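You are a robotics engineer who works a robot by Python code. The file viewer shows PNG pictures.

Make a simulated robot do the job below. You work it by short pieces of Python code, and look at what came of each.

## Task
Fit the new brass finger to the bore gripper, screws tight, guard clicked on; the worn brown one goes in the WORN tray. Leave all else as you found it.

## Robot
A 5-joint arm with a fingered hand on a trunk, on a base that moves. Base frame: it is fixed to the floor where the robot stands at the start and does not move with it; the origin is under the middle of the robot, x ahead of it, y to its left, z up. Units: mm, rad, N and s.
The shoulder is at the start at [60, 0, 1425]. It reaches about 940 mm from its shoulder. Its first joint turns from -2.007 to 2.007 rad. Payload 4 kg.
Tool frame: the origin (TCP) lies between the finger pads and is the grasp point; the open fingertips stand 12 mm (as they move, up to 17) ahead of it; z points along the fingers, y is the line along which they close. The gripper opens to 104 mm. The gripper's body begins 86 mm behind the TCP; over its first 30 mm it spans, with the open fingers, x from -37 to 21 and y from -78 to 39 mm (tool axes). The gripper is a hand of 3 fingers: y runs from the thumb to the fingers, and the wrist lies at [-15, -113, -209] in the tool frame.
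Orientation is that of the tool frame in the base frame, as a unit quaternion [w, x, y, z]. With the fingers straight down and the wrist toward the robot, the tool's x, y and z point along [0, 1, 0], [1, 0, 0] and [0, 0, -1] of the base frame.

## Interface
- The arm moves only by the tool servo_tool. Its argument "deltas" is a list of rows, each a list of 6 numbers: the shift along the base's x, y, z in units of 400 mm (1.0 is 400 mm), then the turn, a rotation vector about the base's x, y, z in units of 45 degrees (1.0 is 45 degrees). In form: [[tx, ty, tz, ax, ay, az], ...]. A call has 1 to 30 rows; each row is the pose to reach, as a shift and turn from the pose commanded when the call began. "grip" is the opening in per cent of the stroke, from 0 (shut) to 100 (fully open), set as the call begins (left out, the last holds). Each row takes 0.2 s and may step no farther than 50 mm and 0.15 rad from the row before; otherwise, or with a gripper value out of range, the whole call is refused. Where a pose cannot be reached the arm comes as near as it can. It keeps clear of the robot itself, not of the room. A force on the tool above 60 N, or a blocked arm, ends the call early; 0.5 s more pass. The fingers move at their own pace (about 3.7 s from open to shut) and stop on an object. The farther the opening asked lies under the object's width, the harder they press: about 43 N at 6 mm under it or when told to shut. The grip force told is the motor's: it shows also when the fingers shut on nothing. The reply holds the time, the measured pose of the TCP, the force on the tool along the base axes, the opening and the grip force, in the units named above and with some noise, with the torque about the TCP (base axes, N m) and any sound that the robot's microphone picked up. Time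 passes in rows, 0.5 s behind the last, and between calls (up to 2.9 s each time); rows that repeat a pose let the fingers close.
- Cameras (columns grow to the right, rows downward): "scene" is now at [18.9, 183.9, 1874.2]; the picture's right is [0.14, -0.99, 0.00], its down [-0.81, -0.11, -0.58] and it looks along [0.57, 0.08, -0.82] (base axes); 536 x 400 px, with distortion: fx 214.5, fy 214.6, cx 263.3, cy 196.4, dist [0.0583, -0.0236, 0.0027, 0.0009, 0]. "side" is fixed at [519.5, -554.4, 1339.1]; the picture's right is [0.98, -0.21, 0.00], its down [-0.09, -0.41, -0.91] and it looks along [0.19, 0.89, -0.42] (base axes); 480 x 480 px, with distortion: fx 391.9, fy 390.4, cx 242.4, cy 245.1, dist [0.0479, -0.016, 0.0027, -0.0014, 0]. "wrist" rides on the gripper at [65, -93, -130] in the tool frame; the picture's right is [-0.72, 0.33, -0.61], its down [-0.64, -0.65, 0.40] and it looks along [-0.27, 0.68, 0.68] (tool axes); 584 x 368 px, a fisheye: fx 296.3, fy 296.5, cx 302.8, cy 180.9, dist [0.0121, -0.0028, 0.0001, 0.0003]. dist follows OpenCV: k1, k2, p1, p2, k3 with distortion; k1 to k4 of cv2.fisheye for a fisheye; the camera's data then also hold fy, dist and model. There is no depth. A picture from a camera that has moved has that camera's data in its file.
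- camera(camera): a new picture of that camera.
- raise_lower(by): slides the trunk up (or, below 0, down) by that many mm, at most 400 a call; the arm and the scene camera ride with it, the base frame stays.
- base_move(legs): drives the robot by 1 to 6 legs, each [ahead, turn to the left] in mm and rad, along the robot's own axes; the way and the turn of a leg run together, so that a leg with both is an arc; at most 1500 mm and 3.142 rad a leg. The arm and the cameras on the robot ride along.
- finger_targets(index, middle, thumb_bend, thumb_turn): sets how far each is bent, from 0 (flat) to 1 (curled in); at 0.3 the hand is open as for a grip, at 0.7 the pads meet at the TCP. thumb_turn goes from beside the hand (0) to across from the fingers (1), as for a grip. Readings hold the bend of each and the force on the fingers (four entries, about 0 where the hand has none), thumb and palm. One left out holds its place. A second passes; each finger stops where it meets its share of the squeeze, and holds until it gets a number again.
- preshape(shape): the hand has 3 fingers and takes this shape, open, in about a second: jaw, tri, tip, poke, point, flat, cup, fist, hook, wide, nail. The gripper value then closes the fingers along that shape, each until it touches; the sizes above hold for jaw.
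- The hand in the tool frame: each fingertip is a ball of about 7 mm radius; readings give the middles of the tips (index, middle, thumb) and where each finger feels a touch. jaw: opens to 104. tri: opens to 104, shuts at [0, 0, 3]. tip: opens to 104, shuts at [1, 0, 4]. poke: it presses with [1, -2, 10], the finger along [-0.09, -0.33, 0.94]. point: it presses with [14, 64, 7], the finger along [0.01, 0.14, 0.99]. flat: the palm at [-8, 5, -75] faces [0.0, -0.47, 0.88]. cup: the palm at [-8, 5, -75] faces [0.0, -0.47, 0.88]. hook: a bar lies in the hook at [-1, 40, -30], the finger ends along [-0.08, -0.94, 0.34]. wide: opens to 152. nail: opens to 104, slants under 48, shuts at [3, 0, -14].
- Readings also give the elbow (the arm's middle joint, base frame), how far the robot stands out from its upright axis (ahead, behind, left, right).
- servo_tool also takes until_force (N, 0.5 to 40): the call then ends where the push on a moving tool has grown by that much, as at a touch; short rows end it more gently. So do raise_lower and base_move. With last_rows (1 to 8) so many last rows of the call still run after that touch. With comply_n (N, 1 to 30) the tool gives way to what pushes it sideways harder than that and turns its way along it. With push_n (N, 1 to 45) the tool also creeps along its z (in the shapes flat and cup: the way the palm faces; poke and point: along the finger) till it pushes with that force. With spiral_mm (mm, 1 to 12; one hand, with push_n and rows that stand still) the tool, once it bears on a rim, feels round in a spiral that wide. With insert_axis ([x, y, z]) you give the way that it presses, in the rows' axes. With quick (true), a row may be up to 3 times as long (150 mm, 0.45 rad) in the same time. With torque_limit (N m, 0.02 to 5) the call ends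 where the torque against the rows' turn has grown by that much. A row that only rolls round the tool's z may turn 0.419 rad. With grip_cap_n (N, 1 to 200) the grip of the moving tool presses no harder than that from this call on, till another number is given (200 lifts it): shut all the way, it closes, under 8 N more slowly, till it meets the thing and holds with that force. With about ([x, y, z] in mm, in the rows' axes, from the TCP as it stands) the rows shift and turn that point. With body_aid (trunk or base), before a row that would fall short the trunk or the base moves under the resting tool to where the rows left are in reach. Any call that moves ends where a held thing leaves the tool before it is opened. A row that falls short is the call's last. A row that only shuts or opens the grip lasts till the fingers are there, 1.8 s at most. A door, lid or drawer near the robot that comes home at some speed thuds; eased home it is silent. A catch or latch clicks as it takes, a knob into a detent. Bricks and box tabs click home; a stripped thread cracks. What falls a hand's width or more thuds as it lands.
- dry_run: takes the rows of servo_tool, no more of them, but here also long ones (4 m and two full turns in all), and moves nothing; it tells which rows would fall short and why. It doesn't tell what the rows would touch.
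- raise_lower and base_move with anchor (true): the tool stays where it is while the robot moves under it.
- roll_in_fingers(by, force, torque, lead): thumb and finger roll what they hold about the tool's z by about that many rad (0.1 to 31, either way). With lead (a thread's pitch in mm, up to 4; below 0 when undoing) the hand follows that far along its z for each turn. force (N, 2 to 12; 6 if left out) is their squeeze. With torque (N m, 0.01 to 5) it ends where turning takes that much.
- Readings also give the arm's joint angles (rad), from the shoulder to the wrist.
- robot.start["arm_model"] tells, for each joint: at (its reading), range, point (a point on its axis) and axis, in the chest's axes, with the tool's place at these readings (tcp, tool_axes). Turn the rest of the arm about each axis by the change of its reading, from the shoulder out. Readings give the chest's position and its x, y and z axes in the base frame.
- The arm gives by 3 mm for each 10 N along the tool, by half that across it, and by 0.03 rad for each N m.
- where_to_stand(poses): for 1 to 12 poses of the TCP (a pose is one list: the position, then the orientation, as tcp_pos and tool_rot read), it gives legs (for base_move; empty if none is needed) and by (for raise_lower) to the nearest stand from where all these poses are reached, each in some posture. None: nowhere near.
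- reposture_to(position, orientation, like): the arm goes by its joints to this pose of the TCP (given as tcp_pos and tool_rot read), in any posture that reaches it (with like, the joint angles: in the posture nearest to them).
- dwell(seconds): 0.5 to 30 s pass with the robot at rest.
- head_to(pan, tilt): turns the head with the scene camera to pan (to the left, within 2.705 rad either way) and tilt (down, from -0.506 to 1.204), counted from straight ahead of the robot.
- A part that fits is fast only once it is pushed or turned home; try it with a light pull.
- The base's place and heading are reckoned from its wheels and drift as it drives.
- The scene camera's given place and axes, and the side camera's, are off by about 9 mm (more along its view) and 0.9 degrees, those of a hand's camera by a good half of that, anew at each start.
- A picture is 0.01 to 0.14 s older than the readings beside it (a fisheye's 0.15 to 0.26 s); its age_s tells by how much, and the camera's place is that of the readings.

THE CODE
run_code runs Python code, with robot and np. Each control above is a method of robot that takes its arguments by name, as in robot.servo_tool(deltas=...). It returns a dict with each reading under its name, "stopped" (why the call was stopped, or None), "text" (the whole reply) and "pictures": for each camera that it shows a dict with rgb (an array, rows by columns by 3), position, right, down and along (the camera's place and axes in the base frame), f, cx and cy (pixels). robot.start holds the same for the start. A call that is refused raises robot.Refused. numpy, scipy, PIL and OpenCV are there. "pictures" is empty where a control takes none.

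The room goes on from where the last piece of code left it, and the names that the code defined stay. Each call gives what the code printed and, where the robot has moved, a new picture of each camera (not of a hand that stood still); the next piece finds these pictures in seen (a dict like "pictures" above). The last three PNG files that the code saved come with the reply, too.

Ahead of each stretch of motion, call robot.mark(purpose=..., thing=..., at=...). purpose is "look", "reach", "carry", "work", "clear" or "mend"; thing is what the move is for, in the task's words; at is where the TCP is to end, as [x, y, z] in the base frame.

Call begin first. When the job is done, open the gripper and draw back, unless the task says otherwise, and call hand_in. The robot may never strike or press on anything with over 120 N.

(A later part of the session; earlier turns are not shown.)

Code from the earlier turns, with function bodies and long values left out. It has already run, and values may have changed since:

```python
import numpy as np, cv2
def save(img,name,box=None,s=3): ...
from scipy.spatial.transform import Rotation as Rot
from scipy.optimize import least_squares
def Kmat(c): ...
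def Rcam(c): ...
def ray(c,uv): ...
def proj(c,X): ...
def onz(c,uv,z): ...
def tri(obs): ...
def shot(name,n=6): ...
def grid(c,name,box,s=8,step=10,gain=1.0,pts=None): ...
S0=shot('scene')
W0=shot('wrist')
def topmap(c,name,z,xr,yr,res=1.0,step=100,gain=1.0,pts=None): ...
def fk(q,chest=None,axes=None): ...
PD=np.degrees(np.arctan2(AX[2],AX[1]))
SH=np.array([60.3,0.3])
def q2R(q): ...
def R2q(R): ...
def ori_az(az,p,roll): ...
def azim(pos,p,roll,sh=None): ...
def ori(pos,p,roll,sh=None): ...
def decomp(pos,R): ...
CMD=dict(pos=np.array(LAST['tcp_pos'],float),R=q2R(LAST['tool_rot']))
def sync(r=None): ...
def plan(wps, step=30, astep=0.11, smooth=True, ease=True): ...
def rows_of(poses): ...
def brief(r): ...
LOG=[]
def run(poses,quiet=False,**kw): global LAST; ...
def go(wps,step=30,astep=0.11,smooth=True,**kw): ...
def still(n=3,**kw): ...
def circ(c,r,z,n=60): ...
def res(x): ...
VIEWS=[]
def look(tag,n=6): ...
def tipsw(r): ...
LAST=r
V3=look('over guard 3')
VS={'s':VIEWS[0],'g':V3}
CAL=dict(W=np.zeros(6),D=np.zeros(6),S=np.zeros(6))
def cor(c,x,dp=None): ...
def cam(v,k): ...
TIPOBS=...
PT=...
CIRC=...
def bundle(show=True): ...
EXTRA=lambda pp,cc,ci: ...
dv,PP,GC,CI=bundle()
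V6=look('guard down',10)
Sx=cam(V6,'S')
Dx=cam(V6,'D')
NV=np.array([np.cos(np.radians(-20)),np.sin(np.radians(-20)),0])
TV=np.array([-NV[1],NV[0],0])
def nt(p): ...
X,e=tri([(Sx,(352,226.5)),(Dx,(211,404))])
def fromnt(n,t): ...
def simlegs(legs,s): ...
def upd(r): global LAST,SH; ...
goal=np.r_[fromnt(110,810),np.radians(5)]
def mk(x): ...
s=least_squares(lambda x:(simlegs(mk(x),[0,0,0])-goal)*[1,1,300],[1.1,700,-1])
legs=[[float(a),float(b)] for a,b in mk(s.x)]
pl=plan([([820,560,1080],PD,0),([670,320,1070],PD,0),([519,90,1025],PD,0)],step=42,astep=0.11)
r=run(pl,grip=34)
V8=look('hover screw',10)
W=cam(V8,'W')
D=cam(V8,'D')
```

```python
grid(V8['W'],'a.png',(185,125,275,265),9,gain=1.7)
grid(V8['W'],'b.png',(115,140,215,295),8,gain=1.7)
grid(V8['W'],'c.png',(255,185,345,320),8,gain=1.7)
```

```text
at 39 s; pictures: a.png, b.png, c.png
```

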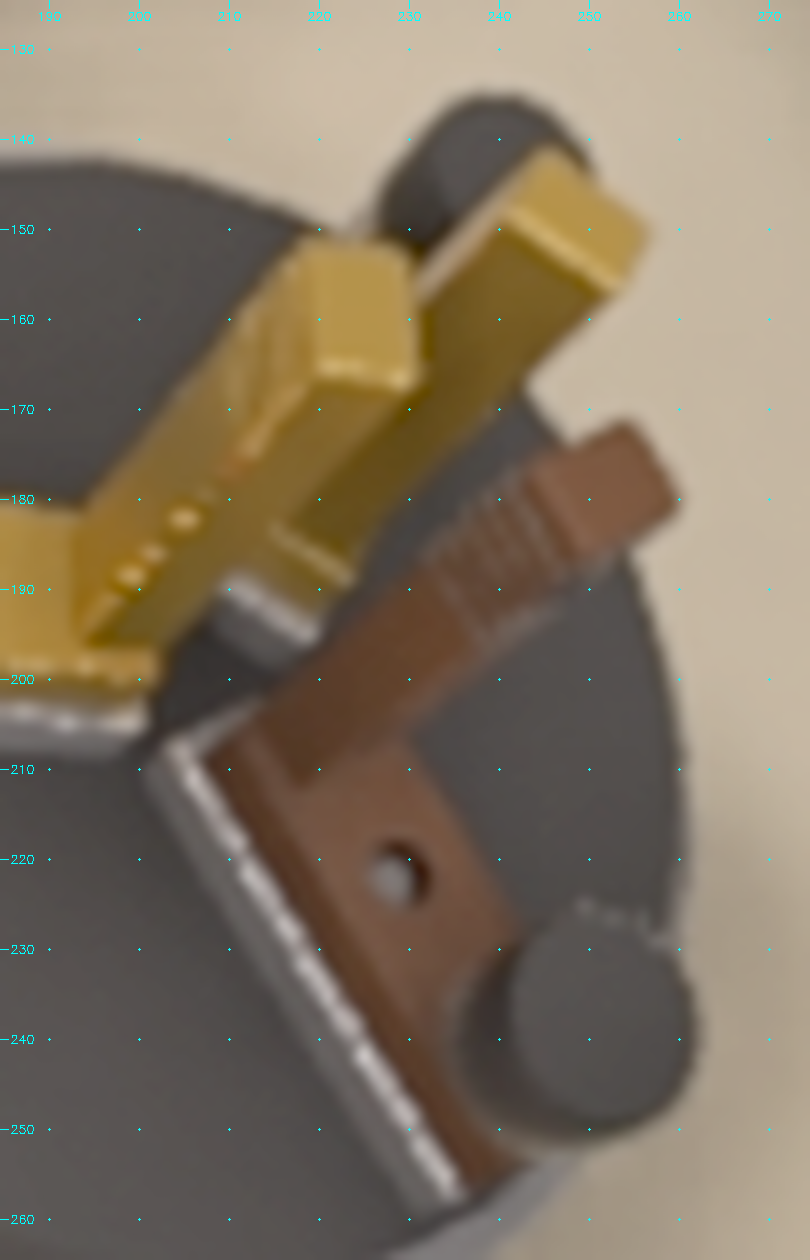

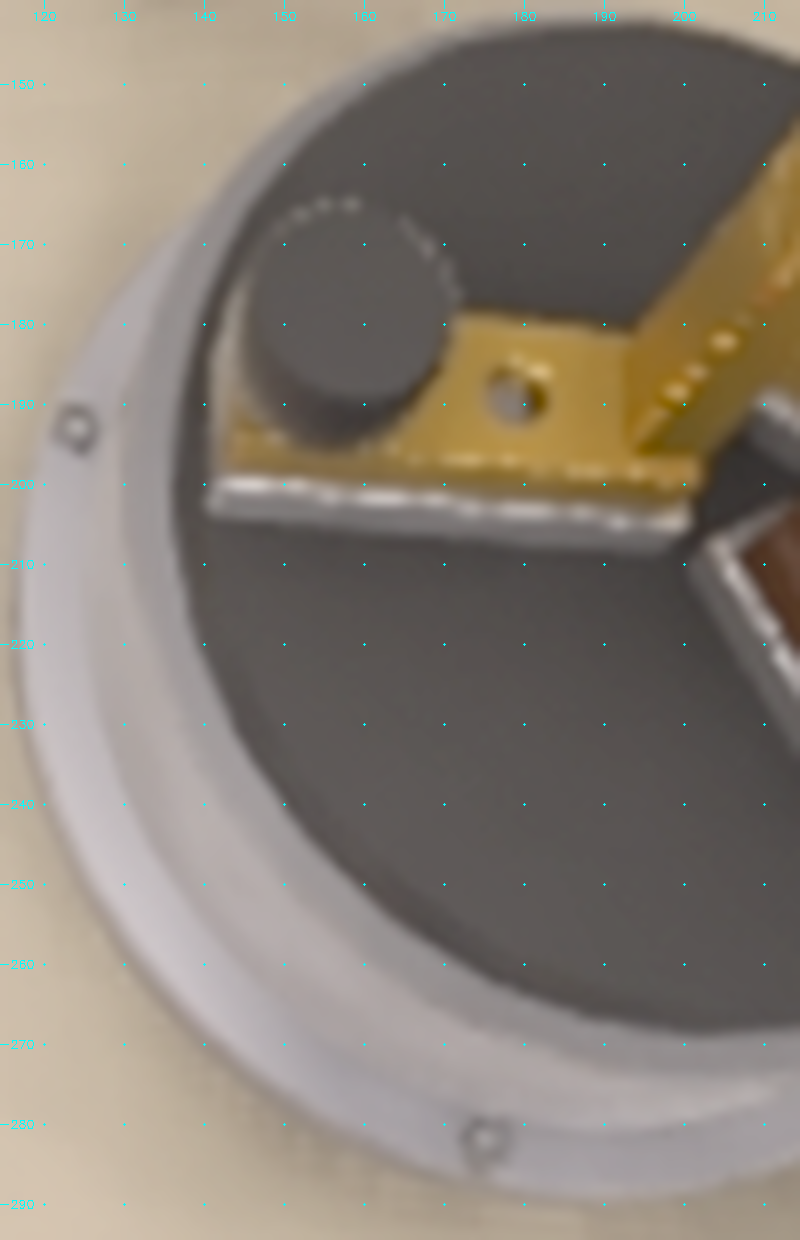

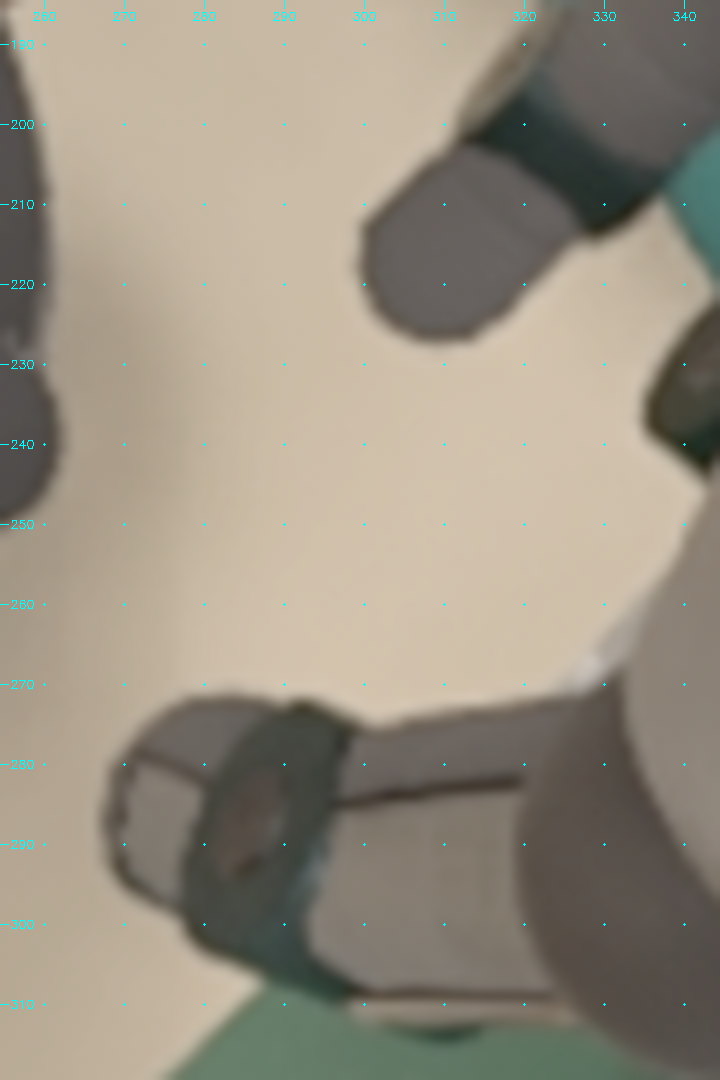

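```python
def Rz(d):
    a=np.radians(d); return np.array([[np.cos(a),-np.sin(a),0],[np.sin(a),np.cos(a),0],[0,0,1]])
C0=np.array([565.,64,0])
VS={'s':VIEWS[0],'g':V3,'h':V8}; STAND={'s':0,'g':0,'h':1}
PAR=dict(W=CAL['W'],D=CAL['D'],S=CAL['S'],st1=np.array([-10,18,0.]),G=np.array([565,64,158.]),post=np.array([13.2,998]),screw=np.array([50,953.5]),pin=np.array([28,938.]),bolt=np.array([70,30,872.]),gtop=np.array([66.5,964]),collar=np.array([28.5,979]),tipoff=np.zeros(3),thoff=np.zeros(3))
PRI=dict(W=(0,[3,3,3,.35,.35,.35]),D=(0,[5,5,8,.55,.55,.55]),S=(0,[5,5,8,.55,.55,.55]),st1=(0,[30,30,2]),G=([564.6,64.2,158],[1,1,30]),gtop=([66.5,966],[10,1]),tipoff=(0,[.3,1,1.5]),thoff=(0,[.7,1.5,1.5]))
FREE={n:PT[n] for n in('cardc','cardt','debt','debr','new')}
for n in FREE: PAR['p_'+n]=PP[n].copy()
def gp(P,k,r,z,t=0): return np.r_[P['G'][:2],0]+Rz(P['G'][2]-120*k)@np.array([r,t,z])   # k 0 worn, 1 A, 2 B
def toroom(P,st,p): 
    if st==0: return np.array(p,float)
    s=P['st%d'%st]; return (np.array(p)-C0)@Rz(s[2]).T+C0+np.r_[s[:2],0]
def toarm(P,st,p):
    if st==0: return np.array(p,float)
    s=P['st%d'%st]; return (np.array(p)-C0-np.r_[s[:2],0])@Rz(s[2])+C0
def rcam(P,v,k):
    c=cor(VS[v][k],P[k],P['dv'+v] if k=='W' else None); st=STAND[v]
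    if k!='D' and st:
        c['position']=toroom(P,st,c['position']); R=Rz(P['st%d'%st][2])
        for a in('right','down','along'): c[a]=R@c[a]
    return c
OBS=[]
def ob(v,k,fn,uv,sg=.5,name=''): OBS.append((v,k,fn,np.array(uv,float),sg,name))
def F_(n,k): return lambda P:gp(P,k,*P[n])
def tipf(v,i):
    r=VS[v]['r']; R=q2R(r['tool_rot']); t=tipsw(r)[i]
    return lambda P:toroom(P,STAND[v],t+P['dv'+v]+R@P['thoff' if i==2 else 'tipoff'])
for v,k,i,uv,sg in TIPOBS+[('h','W',0,(310,216.5),1),('h','W',2,(281,285.3),2.5),('h','D',0,(161,260),.7)]: ob(v,k,tipf(v,i),uv,sg,'tip%d'%i)
for n in FREE:
    for v,k,uv in FREE[n]: ob(v,k,(lambda n:lambda P:P['p_'+n])(n),uv,.7,n)
for j,n in enumerate(('brown','A','B')):
    for v,k,uv in PT[n]: ob(v,k,F_('post',j),uv,.5,n)
for j,uv in enumerate([(251.8,178.8),(224.8,158.8),(249,148.8)]): ob('h','W',F_('post',j),uv,.5,'post%d'%j)
for j,uv in enumerate([(168,290.7),(213.3,282.3),(202.7,307.3)]): ob('s','D',F_('screw',j),uv,.4,'scr%d'%j)
for j,uv in enumerate([(251.6,237.3),(158.7,177.3),(242,144.5)]): ob('h','W',F_('screw',j),uv,.5 if j<2 else 1.5,'scr%d'%j)
for j,uv in enumerate([(179.5,299.5),(205.8,294.2)]): ob('s','D',F_('pin',j),uv,.3,'pin%d'%j)
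for j,uv in enumerate([(229,221.8),(179.3,188.7)]): ob('h','W',F_('pin',j),uv,.4,'pin%d'%j)
CIRC['gtop'][1]=('g','W',[(176,218),(200,194),(235,186.7),(295,217.5),(310,245),(316.5,275)]); CIRC['gtop'][2]=('s','W',[(243,85.5),(240.2,90),(322.8,155),(311,136.5)])
def solve(show=True,only=None):
    for v in VS:
        if 'dv'+v not in PAR: PAR['dv'+v]=np.zeros(3); PRI['dv'+v]=(0,.8)
    keys=[k for k in PAR if k!='bolt'] if only is None else only; sz=[len(PAR[k]) for k in keys]; ix=np.r_[0,np.cumsum(sz)]
    def un(x):
        P=dict(PAR); P.update({k:x[ix[i]:ix[i+1]] for i,k in enumerate(keys)}); return P
    def f(x,verb=False):
        P=un(x); o=[(P[k]-np.array(m))/np.array(s) for k,(m,s) in PRI.items()]; cm={}
        def g(v,k):
            if (v,k) not in cm: cm[v,k]=rcam(P,v,k)
            return cm[v,k]
        for v,k,fn,uv,sg,name in OBS:
            e=proj(g(v,k),fn(P))-uv; o.append(e/sg)
            if verb and np.abs(e/sg).max()>1.5: print(name,v,k,e)
        for n in CIRC:
            for v,k,uvs in CIRC[n]:
                c=g(v,k); q=proj(c,circ(P['G'][:2],*P[n],120)); q2=np.roll(q,-1,0); es=[]
                for uv in uvs:
                    j=np.argmin(np.linalg.norm((q+q2)/2-uv,axis=1)); d=q2[j]-q[j]; w=np.array(uv)-q[j]; es.append((d[0]*w[1]-d[1]*w[0])/np.linalg.norm(d))
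                o.append(np.array(es)/.8)
        return np.concatenate(o)
    s=least_squares(f,np.concatenate([PAR[k] for k in keys]).astype(float),loss='soft_l1',max_nfev=25); PAR.update(un(s.x))
    for k in 'WDS': CAL[k]=PAR[k]
    if show:
        f(s.x,True)
        for k in keys: print(k,PAR[k])
    return s
s=solve()
ST=1
print('screw in arm frame',toarm(PAR,1,gp(PAR,0,*PAR['screw'])),'post',toarm(PAR,1,gp(PAR,0,*PAR['post'])))
```

```text
tip1 g W [-1.57 -0.08]
tip0 h W [ 1.84 -2.8 ]
brown g W [-0.09  1.05]
W [ 0.43 -3.5  -0.96  0.05 -0.05  0.2 ]
D [ 0.8   1.38  7.93  0.27 -0.1  -0.55]
S [-0.78 -0.11 -4.24  0.24 -0.28  0.21]
st1 [-10.59  13.66   0.51]
G [565.13  62.96 159.49]
post [ 13.46 999.17]
screw [ 49.41 958.76]
pin [ 28.68 942.3 ]
gtop [ 66.4  965.37]
collar [ 28.9  980.33]
tipoff [-0.02  0.33 -0.57]
thoff [ 0.46 -0.67  0.2 ]
p_cardc [708.73 211.72 865.06]
p_cardt [ 828.13  122.45 1126.04]
p_debt [ 812.61  -16.63 1125.07]
p_debr [ 669.85 -409.83 1125.77]
p_new [974.89  16.7  926.52]
dvs [ 0.1  -0.08  2.54]
dvg [-0.46  0.69 -0.45]
dvh [-0.01  0.01 -0.  ]
screw in arm frame [529.46  66.93 958.76] post [563.02  54.03 999.17]
at 39 s; pictures: none, as the robot has not moved
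```

```python
import re,ast
def drytips(n=5):
    acc=[]
    for d in (np.arange(n)+.5)/n-.5:
        t=robot.dry_run(deltas=[[d/400]*3+[0,0,0]])['text']
        acc.append(np.array(ast.literal_eval(re.search(r'\(base frame\): (\[\[.*\]\])',t).group(1)))-d)
    return np.mean(acc,0)
dt=drytips(); print(dt-np.array(LAST['fingertips'])@CMD['R'].T, CMD['pos'],LAST['tcp_pos'])
def sync2():
    dt=drytips(); CMD['pos']=(dt-np.array(LAST['fingertips'])@CMD['R'].T).mean(0)
sync2()
robot.mark(purpose='reach',thing='screw of the worn finger',at=[529.5,67,956])
r=go([([524,68,1005],PD,0),([529,67,976],PD,0)],step=18,grip=31)
V9=look('above screw',10); VS['h2']=V9; STAND['h2']=1; PAR['dvh2']=np.zeros(3); PRI['dvh2']=(0,.8)
def model_pts(P=PAR):
    return np.r_[[gp(P,k,*P[n]) for k in range(3) for n in('post','screw','pin')],circ(gp(P,0,*P['screw']),9.5,P['screw'][1],20),circ(gp(P,1,*P['screw']),9.5,P['screw'][1],20)]
W=rcam(PAR,'h2','W')
grid(W,'a.png',(150,100,340,320),6,gain=1.7,pts=proj(W,np.r_[model_pts(),toroom(PAR,1,tipsw(r))]))
D=rcam(PAR,'h2','D')
grid(D,'b.png',(135,220,235,330),9,gain=1.7,pts=proj(D,toroom(PAR,1,tipsw(r))))
```

```text
[[ 520.1    88.95 1025.8 ]
 [ 520.38   89.44 1025.6 ]
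 [ 520.87   88.35 1026.3 ]] [ 519.   90. 1025.] [520.5, 88.7, 1027.8]
t 40.2 stop None tcp [529.7, 66.5, 974.9] az,p,roll [-87.   53.5   0.2] F [-1.3, -0.6, 0.6] T [0.03, -0.02, 0.01] w 32.5 gf 0.1
   bend [0.57, 0.93, 0.57, 1.0] ff [0.0, 0.1, 0.1, 0.1, 0.1, 0.0] tips [[0.5, 23.1, 3.6], [-8.9, -4.4, -46.4], [-0.1, -24.2, 4.0]]
    {"joints allow a turn about the tool's z of": [0.0, 0.0]}
at 40 s; pictures: scene, wrist, side, a.png, b.png
```

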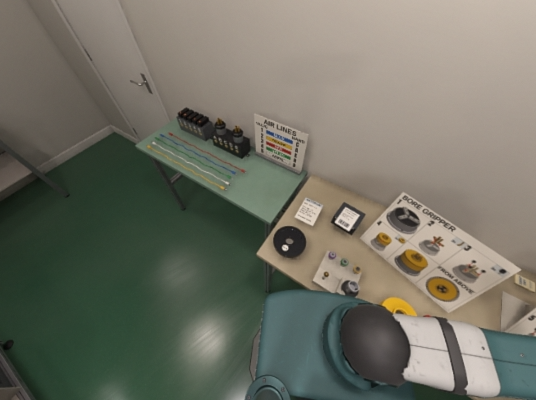

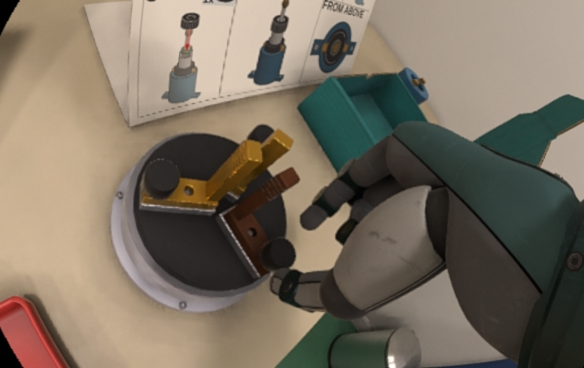

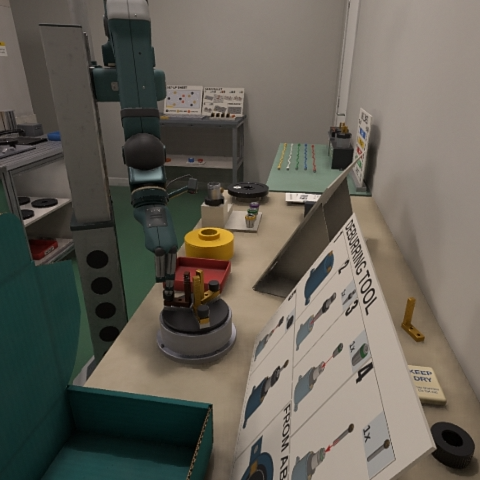

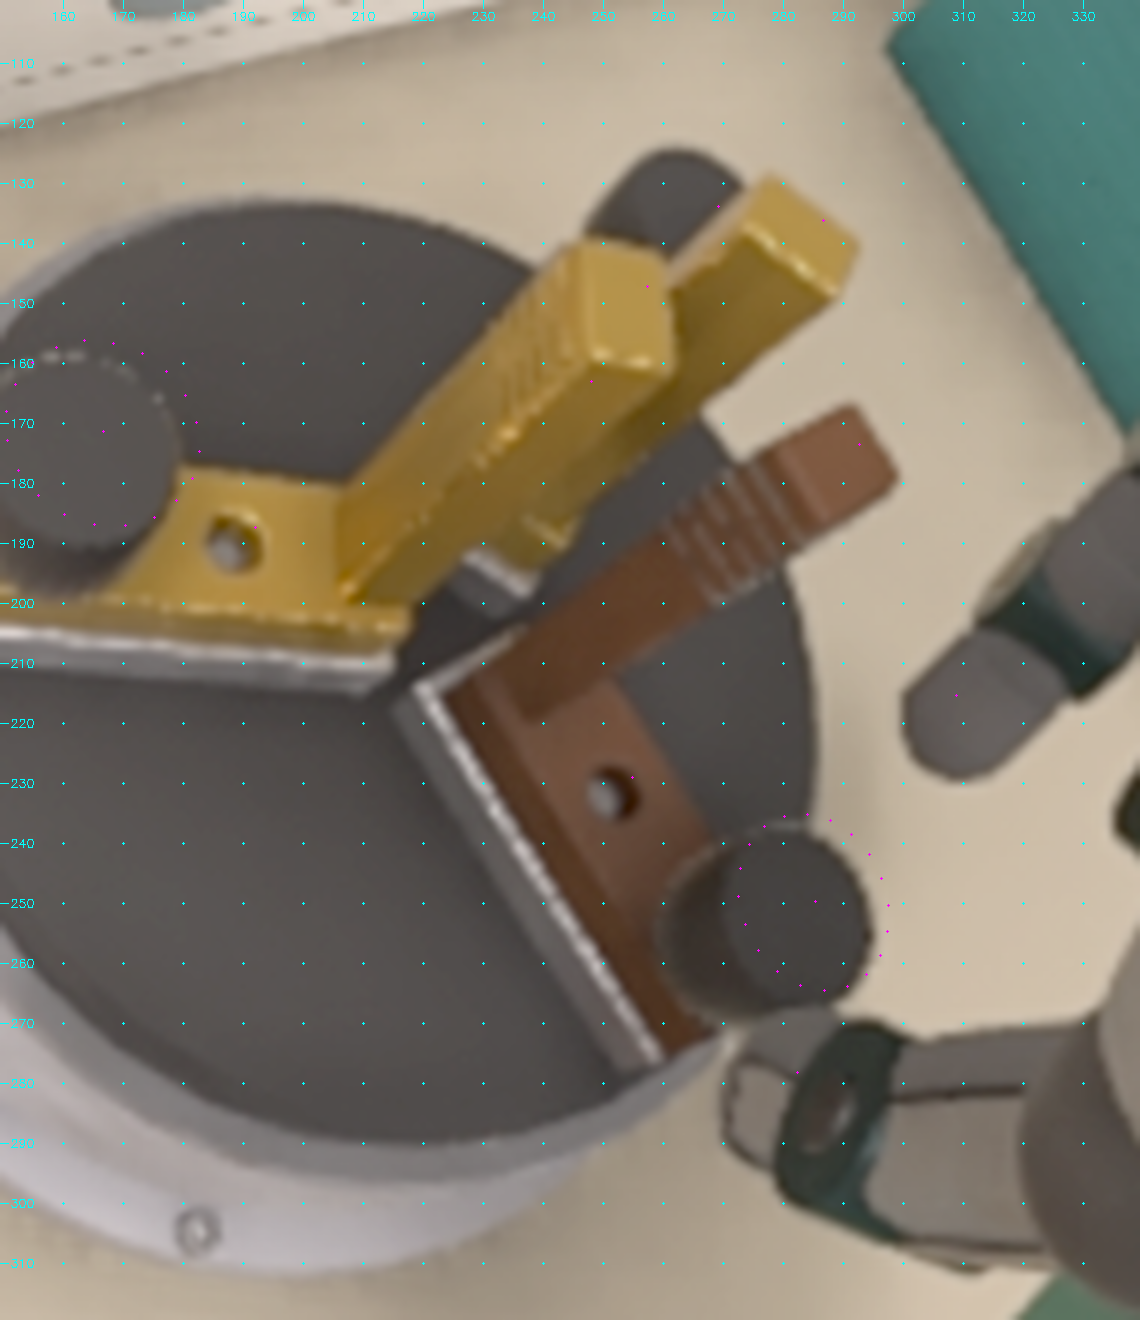

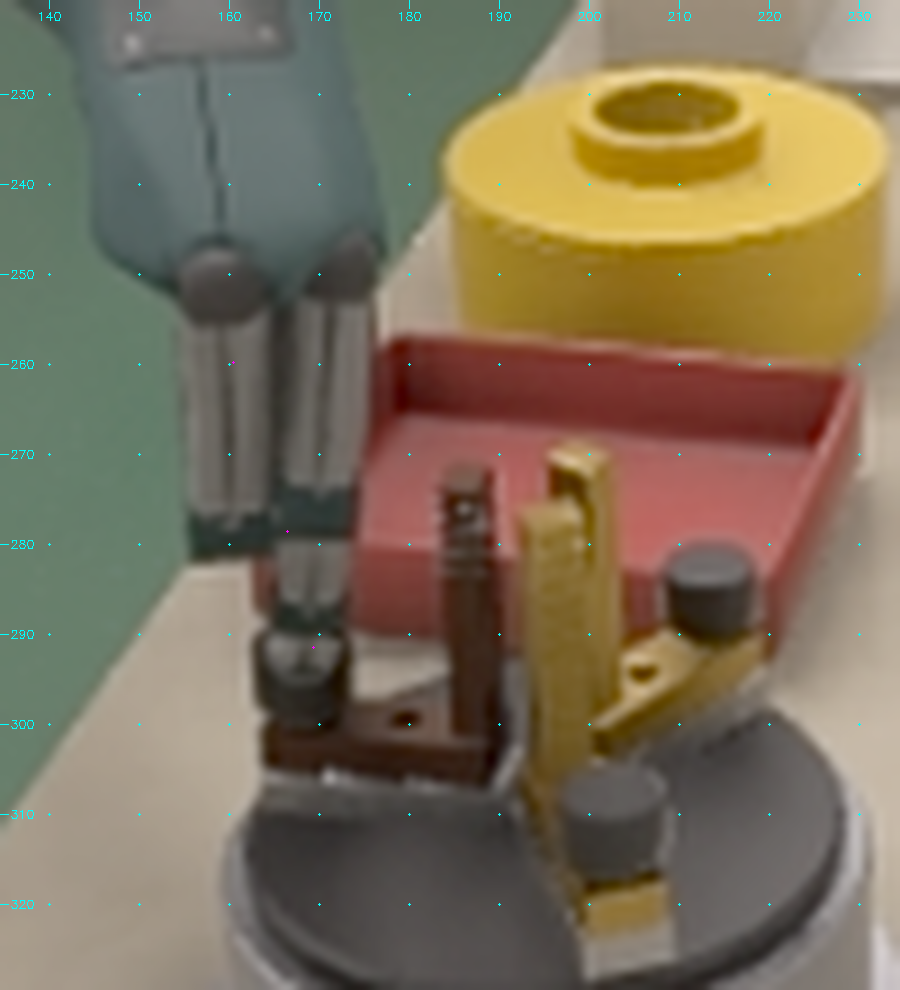

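```python
for j,uv in enumerate([(288.8,176.2),(253.8,150.2),(282.8,138.8)]): ob('h2','W',F_('post',j),uv,.5,'post%d'%j)
for j,uv in enumerate([(282.3,252.3),(163.2,174.7)]): ob('h2','W',F_('screw',j),uv,.5,'scr%d'%j)
for j,uv in enumerate([(251.7,231.8),(188.6,190.3)]): ob('h2','W',F_('pin',j),uv,.4,'pin%d'%j)
for v,k,i,uv,sg in [('h2','W',0,(310.4,219),1),('h2','W',2,(283.3,281.5),2.5),('h2','D',0,(168.3,290.8),.7)]: ob(v,k,tipf(v,i),uv,sg,'tip%d'%i)
for v in VS: PRI['dv'+v]=(0,1.3)
s=solve()
for v in VS:
    r_=VS[v]['r']; t,T,_,_=fk(r_['joint angles']); A=np.array(r_['chest axes'])
    print(v,'fit-read',PAR['dv'+v],'cmd-read',VS[v]['cmd'][0]-r_['tcp_pos'],'fk-read',t@A+r_['chest position']-r_['tcp_pos'])
def intool(v,p):
    r_=VS[v]['r']; return (toarm(PAR,STAND[v],p)-np.array(r_['tcp_pos'])-PAR['dv'+v])@q2R(r_['tool_rot'])
def rel(v,p):
    r_=VS[v]['r']; return (toarm(PAR,STAND[v],p)-np.array(r_['tcp_pos'])-PAR['dv'+v])
print('screw rel tcp',rel('h2',gp(PAR,0,*PAR['screw'])),intool('h2',gp(PAR,0,*PAR['screw'])))
```

```text
tip0 s W [2.43 0.9 ]
tip1 s W [2.67 0.14]
tip0 h W [ 2.3  -2.21]
brown g W [0.02 0.9 ]
post0 h W [ 0.33 -0.84]
tip0 h2 W [-0.34 -3.6 ]
W [ 0.57 -3.85 -0.6   0.03 -0.16  0.16]
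D [ 0.49  1.06  9.97  0.24 -0.12 -0.53]
S [-0.77 -0.11 -3.3   0.21 -0.31  0.19]
st1 [-11.31  13.12   0.23]
G [564.88  63.54 159.4 ]
post [ 13.32 999.16]
screw [ 49.25 958.64]
pin [ 28.65 942.02]
gtop [ 66.26 965.29]
collar [ 28.85 980.34]
tipoff [-0.03  0.15 -0.81]
thoff [ 0.36 -0.49  0.11]
p_cardc [708.06 212.17 864.92]
p_cardt [ 827.55  123.11 1125.3 ]
p_debt [ 812.05  -15.66 1124.35]
p_debr [ 669.37 -408.35 1125.7 ]
p_new [974.07  17.73 925.86]
dvs [0.24 0.01 2.78]
dvg [-0.79  0.9  -0.68]
dvh [ 0.21  1.02 -0.43]
dvh2 [-0.23 -0.97  1.2 ]
s fit-read [0.24 0.01 2.78] cmd-read [0. 0. 0.] fk-read [0.62 1.04 1.97]
g fit-read [-0.79  0.9  -0.68] cmd-read [ 0.2 -1.3 -1.5] fk-read [ 0.77 -0.96  1.1 ]
h fit-read [ 0.21  1.02 -0.43] cmd-read [-1.5  1.3 -2.8] fk-read [-0.35  0.04  0.25]
h2 fit-read [-0.23 -0.97  1.2 ] cmd-read [-0.7  0.5  1.1] fk-read [-1.01  0.03  1.8 ]
screw rel tcp [  0.63   2.37 -17.45] [ 0.74 -2.2  17.47]
at 40 s; pictures: none, as the robot has not moved
```

```python
p=CMD['pos']+[0.4,1.8,-20.5]
robot.mark(purpose='reach',thing='screw of the worn finger',at=[float(v) for v in p])
r=go([(p,PD,0)],step=6,until_force=3)
SCREW_CMD=p.copy()
V10=look('at screw',8)
if not r['stopped']:
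    robot.mark(purpose='work',thing='screw of the worn finger',at=[float(v) for v in p+[0,0,1]])
    r=robot.roll_in_fingers(by=-6.28,force=10,lead=-1.0); LAST=r; LOG.append(r); print(r['text'])
    V11=look('after 1 turn',8)
    grid(V10['W'],'a.png',(220,170,350,310),7,gain=1.9)
    grid(V11['W'],'b.png',(220,170,350,310),7,gain=1.9)
```

```text
t 41.6 stop None tcp [528.9, 67.8, 954.6] az,p,roll [-87.1  53.5   0.1] F [0.9, 0.4, -1.0] T [0.0, 0.01, 0.02] w 32.5 gf 0.1
   bend [0.57, 0.93, 0.57, 1.0] ff [0.0, 0.0, 0.0, 0.0, 0.0, 0.1] tips [[0.5, 23.1, 3.6], [-8.9, -4.4, -46.4], [-0.1, -24.2, 4.0]]
    {"joints allow a turn about the tool's z of": [0.0, 0.0]}
time_s: 44.0
tcp_pos: [528.4, 65.2, 954.8]
tool_rot: [-0.003, 1.0, 0.024, 0.0]
wrist_force: [-0.7, -1.5, 0.7]
mean force: [-0.03, -2.0, 0.35]
torque: [-0.06, -0.01, 0.0]
width: 16.0
grip_force: 9.7
shape: tip
bend: [0.63, 1.0, 0.63, 1.0]
finger forces: [9.6, 0.2, 0.0, 0.0, 8.2, 0.0]
fingertips: [[-0.2, 14.9, 4.3], [-7.8, -2.8, -56.4], [0.1, -15.0, 1.8]]
touch: [[-0.2, 10.1, 3.8], -, [1.1, -10.1, 2.6]]
joint angles: [1.609, 1.342, 0.0, 1.337, 0.0, -0.18, 0.002]
elbow: [499.2, 370.2, 1465.3]
trunk travel left (down, up): [-938.0, 52.0]
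robot x, y, heading: [420.1, 702.0, 0.085]
stands out: [286.0, 286.0, 326.0, 687.0]
chest position: [422.7, 703.1, 1426.5]
chest axes: [[0.9963, 0.0864, 0.0], [-0.0864, 0.9963, 0.0003], [0.0, -0.0003, 1.0]]
head pan, tilt: [0.138, 0.956]
fingers rolled: 0.0
strokes: 0
stopped: the wrist has no room to roll
at 44 s; pictures: scene, wrist, side, a.png, b.png
```

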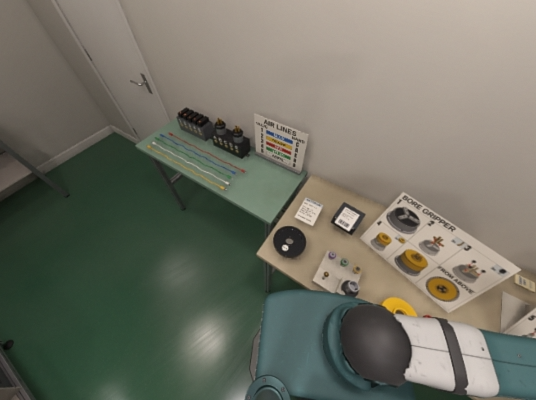

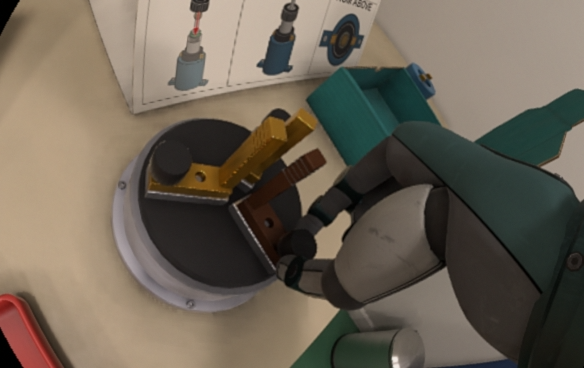

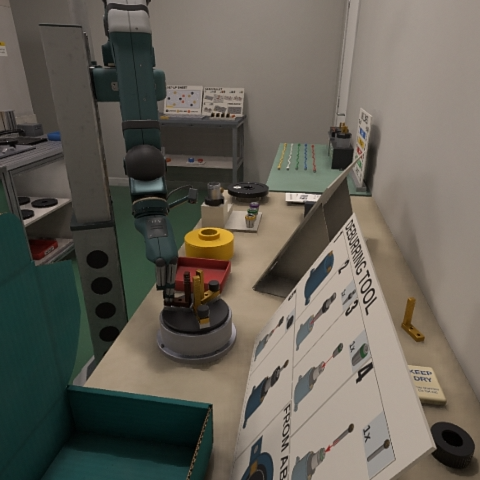

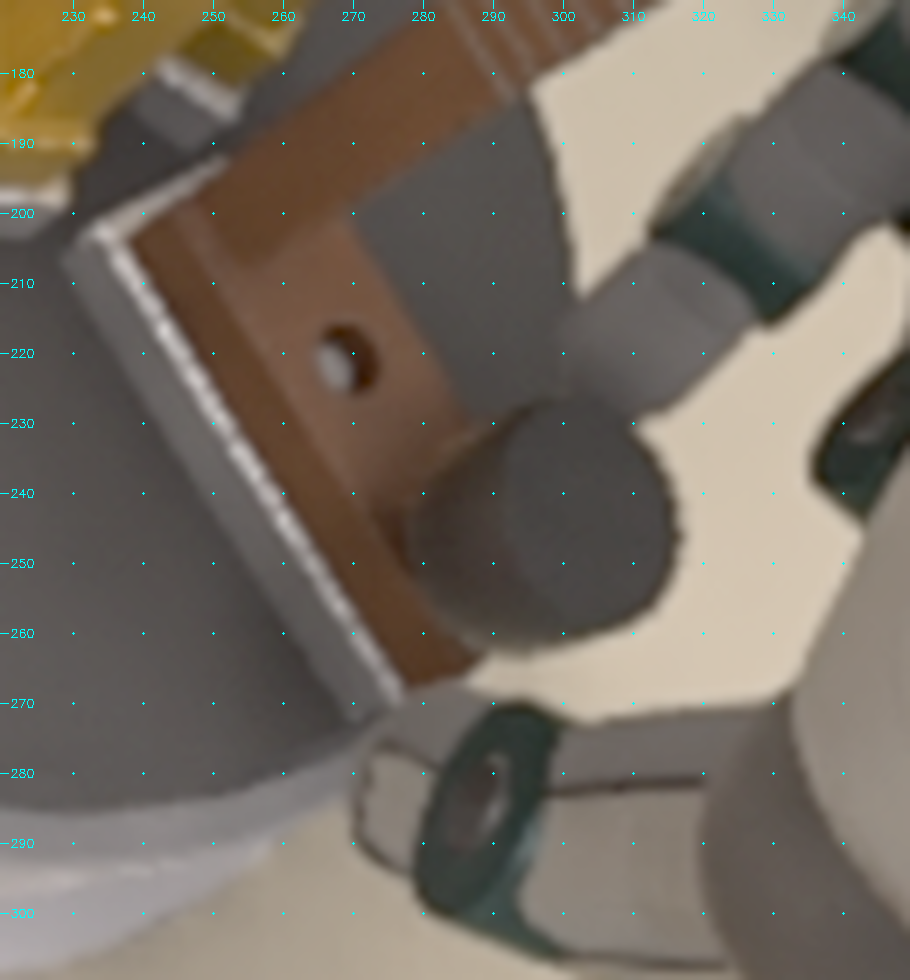

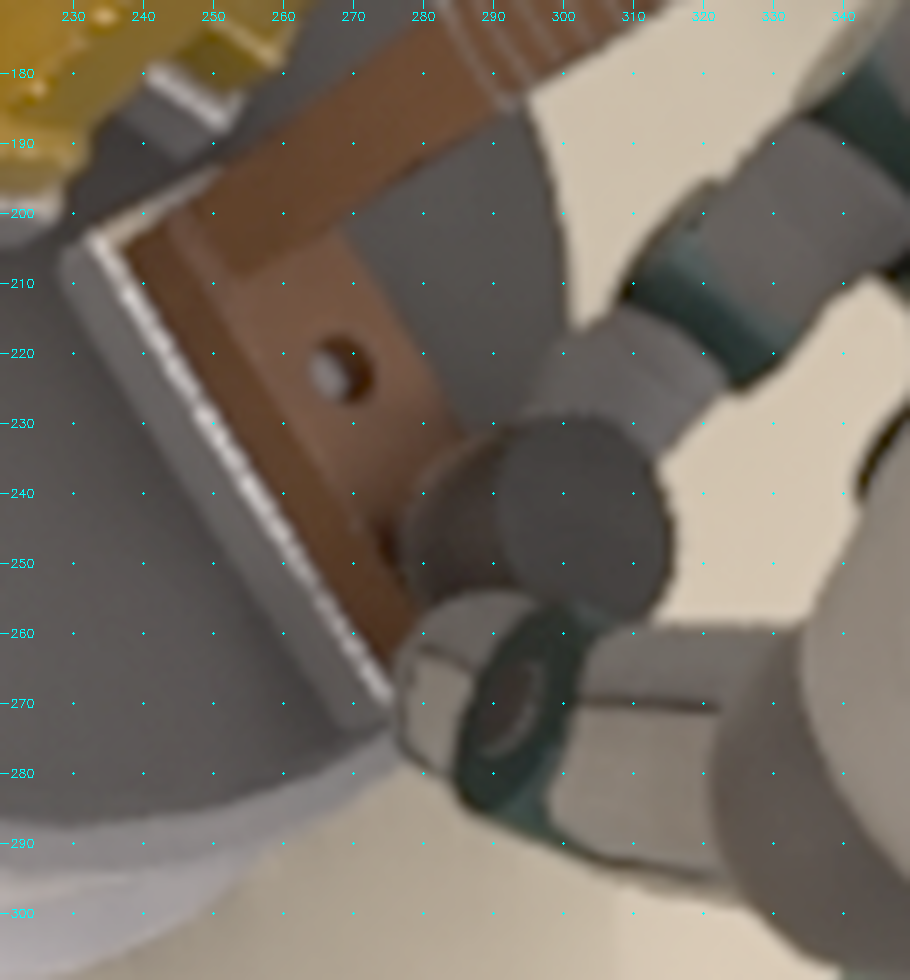

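```python
try:
    r=robot.roll_in_fingers(by=-1.5,force=10); LAST=r; LOG.append(r); print(r['text'])
except robot.Refused as e: print('refused',e)
```

```text
time_s: 52.9
tcp_pos: [528.2, 65.7, 954.7]
tool_rot: [-0.003, 1.0, 0.024, 0.0]
wrist_force: [-0.2, 0.7, 0.2]
torque: [-0.01, 0.0, -0.03]
width: 23.1
grip_force: 0.1
shape: tip
bend: [0.59, 0.94, 0.6, 1.0]
finger forces: [0.0, 0.0, 0.0, 0.1, 0.0, 0.0]
fingertips: [[0.5, 20.1, 4.9], [-7.9, -4.2, -48.9], [0.1, -19.1, 2.7]]
joint angles: [1.609, 1.342, 0.0, 1.339, 0.0, -0.178, 0.002]
elbow: [499.2, 370.2, 1465.3]
trunk travel left (down, up): [-938.0, 52.0]
robot x, y, heading: [420.0, 702.0, 0.084]
stands out: [286.0, 286.0, 326.0, 688.0]
chest position: [422.7, 703.2, 1426.5]
chest axes: [[0.9963, 0.0862, 0.0], [-0.0862, 0.9963, 0.0002], [0.0, -0.0002, 1.0]]
head pan, tilt: [0.138, 0.956]
fingers rolled: -1.553
strokes: 4
at 53 s; pictures: scene, wrist, side
```

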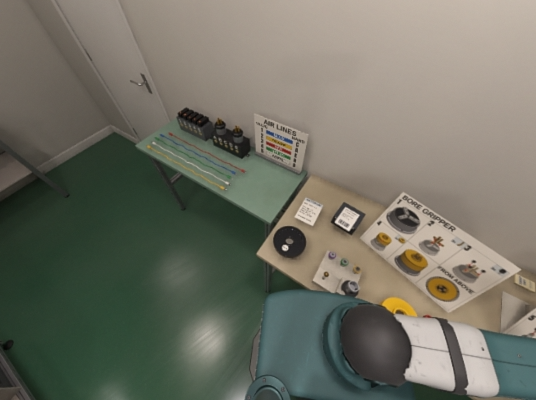

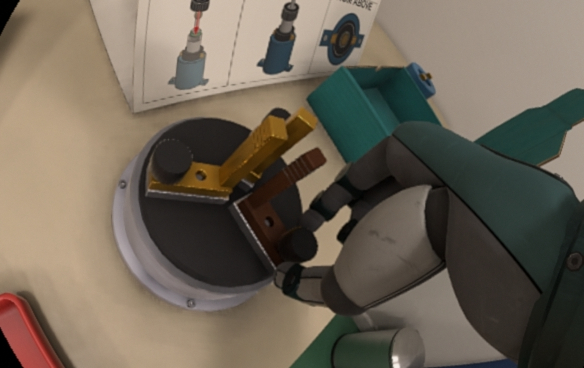

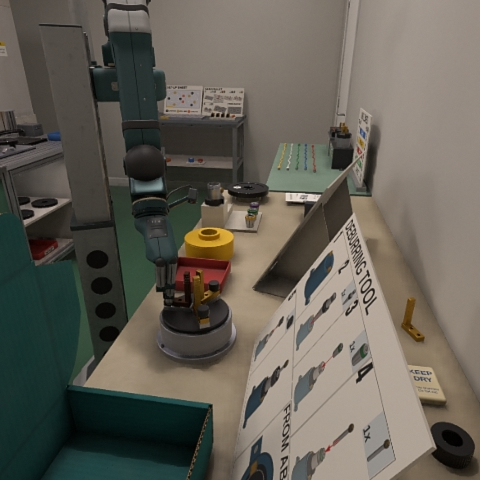

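```python
V12=look('after roll',24)
from scipy.ndimage import map_coordinates,gaussian_filter
def shift(a,b,box,init=(0,0),mask=None):
    x0,y0,x1,y1=box; Y,X=np.mgrid[y0:y1,x0:x1]
    A=gaussian_filter(a.astype(float),(.7,.7,0)); B=gaussian_filter(b.astype(float),(.7,.7,0))
    def f(x):
        o=[]
        for c in range(3):
            u=A[y0:y1,x0:x1,c].ravel(); v=map_coordinates(B[...,c],[Y+x[1],X+x[0]],order=3).ravel()
            M=np.c_[v,np.ones(len(v))]; o.append(M@np.linalg.lstsq(M,u,rcond=None)[0]-u)
        return np.concatenate(o)
    return least_squares(f,np.array(init,float)+1e-3,diff_step=1e-2,x_scale=1).x
def rise(va,vb):
    a,b=va['W']['rgb'],vb['W']['rgb']
    s1=shift(a,b,(260,212,278,230),(-.5,.5)); s2=shift(a,b,(311,236,321,256),s1); s3=shift(a,b,(296,185,306,205),s1)
    print('pin',s1,'head edge',s2,'deck edge',s3)
rise(V10,V11);rise(V10,V12)
def stretch(v,box,lo,hi,name,s=14):
    x0,y0,x1,y1=box; im=v['W']['rgb'].astype(float); grid(np.clip((im-lo)/(hi-lo)*255,0,255).astype(np.uint8),name,box,s)
stretch(V12,(265,215,330,275),5,50,'a.png'); stretch(V10,(265,215,330,275),5,50,'b.png')
```

```text
pin [-0.86  1.41] head edge [-0.55  1.75] deck edge [-0.29  2.21]
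pin [-0.46  0.44] head edge [0.24 0.44] deck edge [-0.16  0.48]
at 53 s; pictures: a.png, b.png
```

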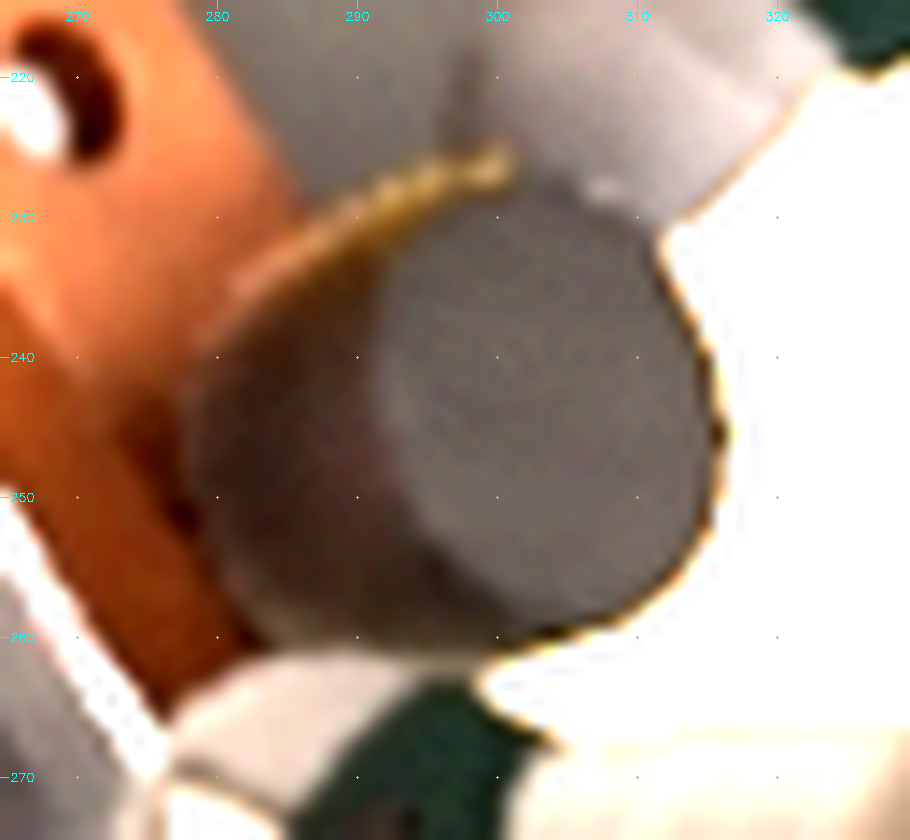

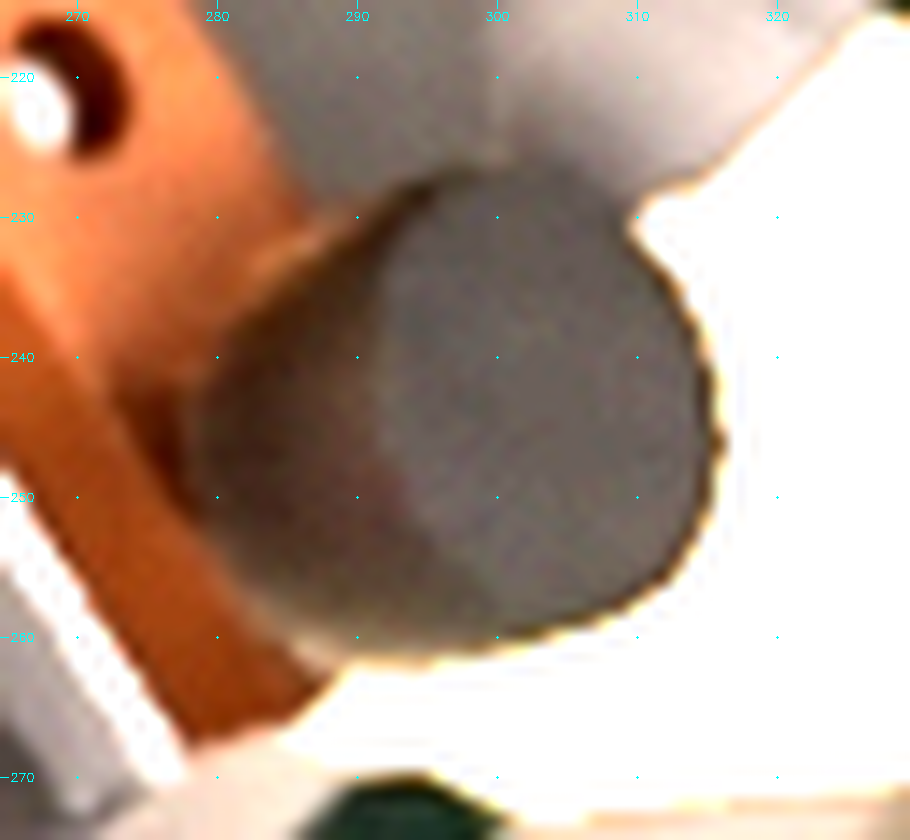

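```python
ROLLED=1.553
def roll(by,**kw):
    global LAST
    r=robot.roll_in_fingers(by=by,**kw); LAST=r; LOG.append(r); brief(r); return r
r=roll(-4.7,force=10); ROLLED-=r['fingers rolled']
V13=look('after roll 2',16); rise(V10,V13)
stretch(V13,(265,215,330,275),5,70,'a.png')
```

```text
t 71.8 stop None tcp [527.5, 67.7, 955.3] az,p,roll [-87.2  53.3   0. ] F [0.0, -0.5, 0.5] T [-0.03, -0.04, -0.03] w 22.6 gf 0.0
   bend [0.6, 0.96, 0.61, 1.0] ff [0.1, 0.0, 0.1, 0.0, 0.0, 0.0] tips [[2.5, 18.5, 4.3], [-8.0, -3.1, -52.0], [-1.9, -20.1, 2.9]]
    {'mean force': [0.09, -1.86, 0.04], 'fingers rolled': -4.677, 'strokes': 8}
pin [-0.29  0.18] head edge [ 1.45 -0.44] deck edge [-0.07  0.34]
at 72 s; pictures: scene, wrist, side, a.png
```

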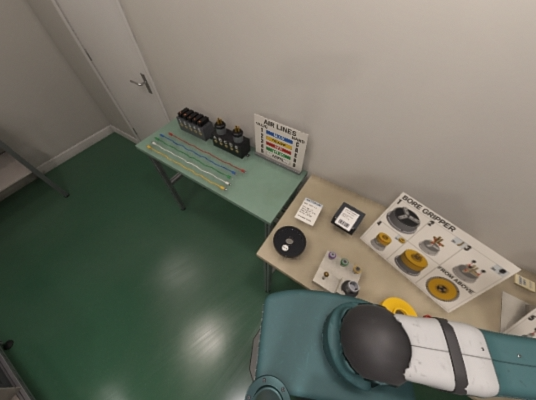

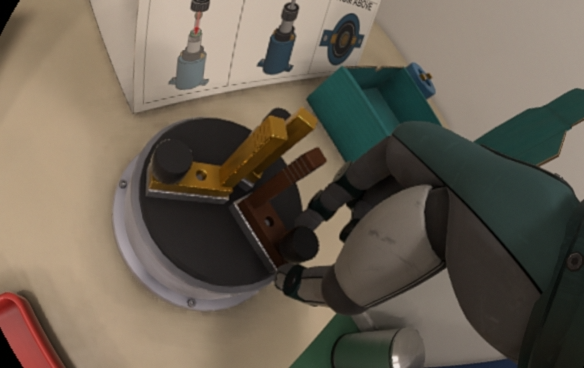

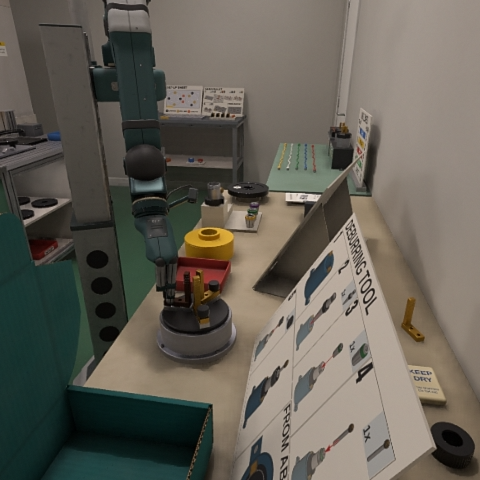

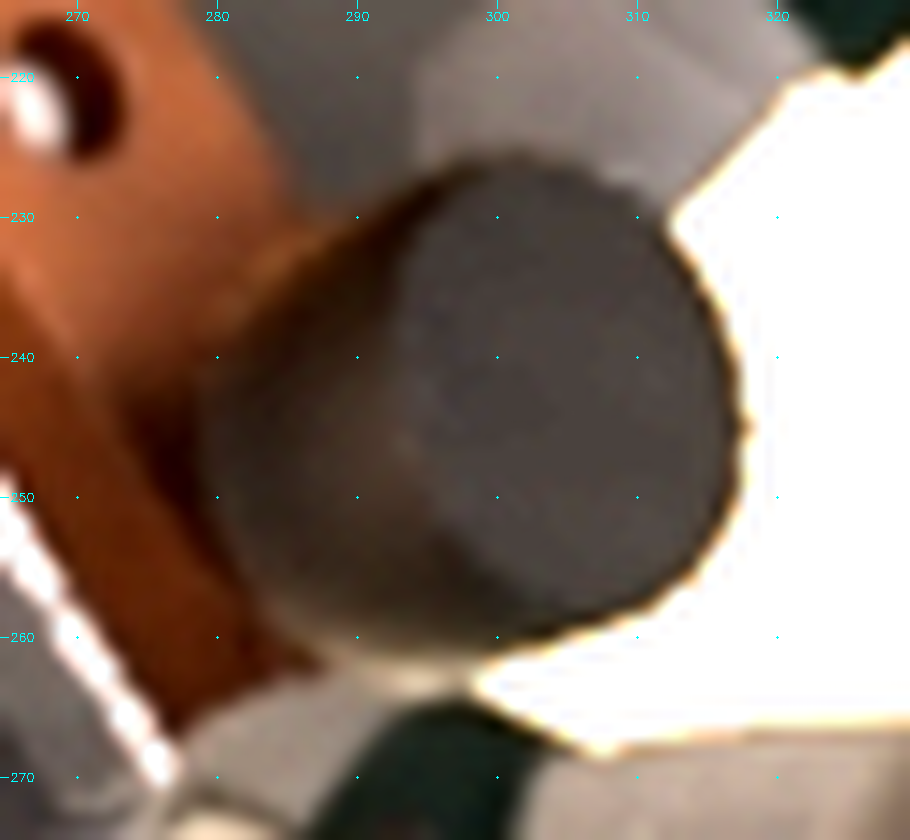

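```python
r=roll(-9,force=8,lead=-1.6); ROLLED-=r['fingers rolled']; print(r['text'][-120:])
if r['strokes']==0:
    r=roll(-6.5,force=8); ROLLED-=r['fingers rolled']
V14=look('after roll 3',12)
def rise(va,vb,g=(2,-1)):
    a,b=va['W']['rgb'],vb['W']['rgb']
    s1=shift(a,b,(260,212,278,230),(-.5,.5)); s2=shift(a,b,(311,238,319,257),s1+g)
    print('pin',s1,'head edge',s2,'rise px',s2-s1,'rolled',ROLLED)
rise(V10,V14,(3.4,-1.3))
W=rcam(PAR,'h2','W');
stretch(V14,(260,210,335,275),5,90,'a.png',12)
```

```text
t 73.6 stop the wrist has no room to roll tcp [528.4, 65.4, 955.7] az,p,roll [-87.1  53.3   0.2] F [-0.6, -0.4, 1.6] T [-0.01, -0.04, 0.02] w 16.8 gf 7.8
   bend [0.63, 0.99, 0.63, 1.0] ff [7.4, 0.0, 0.0, 0.1, 6.6, 0.0] tips [[1.0, 15.0, 4.3], [-8.7, -3.1, -56.9], [0.1, -14.1, 3.2]]
    {'mean force': [-0.87, -1.45, 0.02], 'touch': [[0.3, 11.3, 4.1], None, [1.0, -9.9, 3.1]], 'fingers rolled': 0.0, 'strokes': 0}
001, -0.0002, 1.0]]
head pan, tilt: [0.138, 0.956]
fingers rolled: 0.0
strokes: 0
stopped: the wrist has no room to roll
t 96.1 stop None tcp [528.4, 65.5, 955.6] az,p,roll [-87.2  53.2   0.1] F [0.6, 0.0, 0.5] T [-0.02, 0.05, 0.01] w 24.8 gf 0.1
   bend [0.6, 0.95, 0.61, 1.0] ff [0.0, 0.0, 0.0, 0.1, 0.0, 0.0] tips [[1.2, 20.2, 4.4], [-8.3, -4.4, -49.9], [-0.5, -20.0, 3.2]]
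    {'fingers rolled': -6.475, 'strokes': 11}
pin [-1.04  1.03] head edge [ 2.39 -0.17] rise px [ 3.43 -1.2 ] rolled 12.704999999999998
at 96 s; pictures: scene, wrist, side, a.png
```

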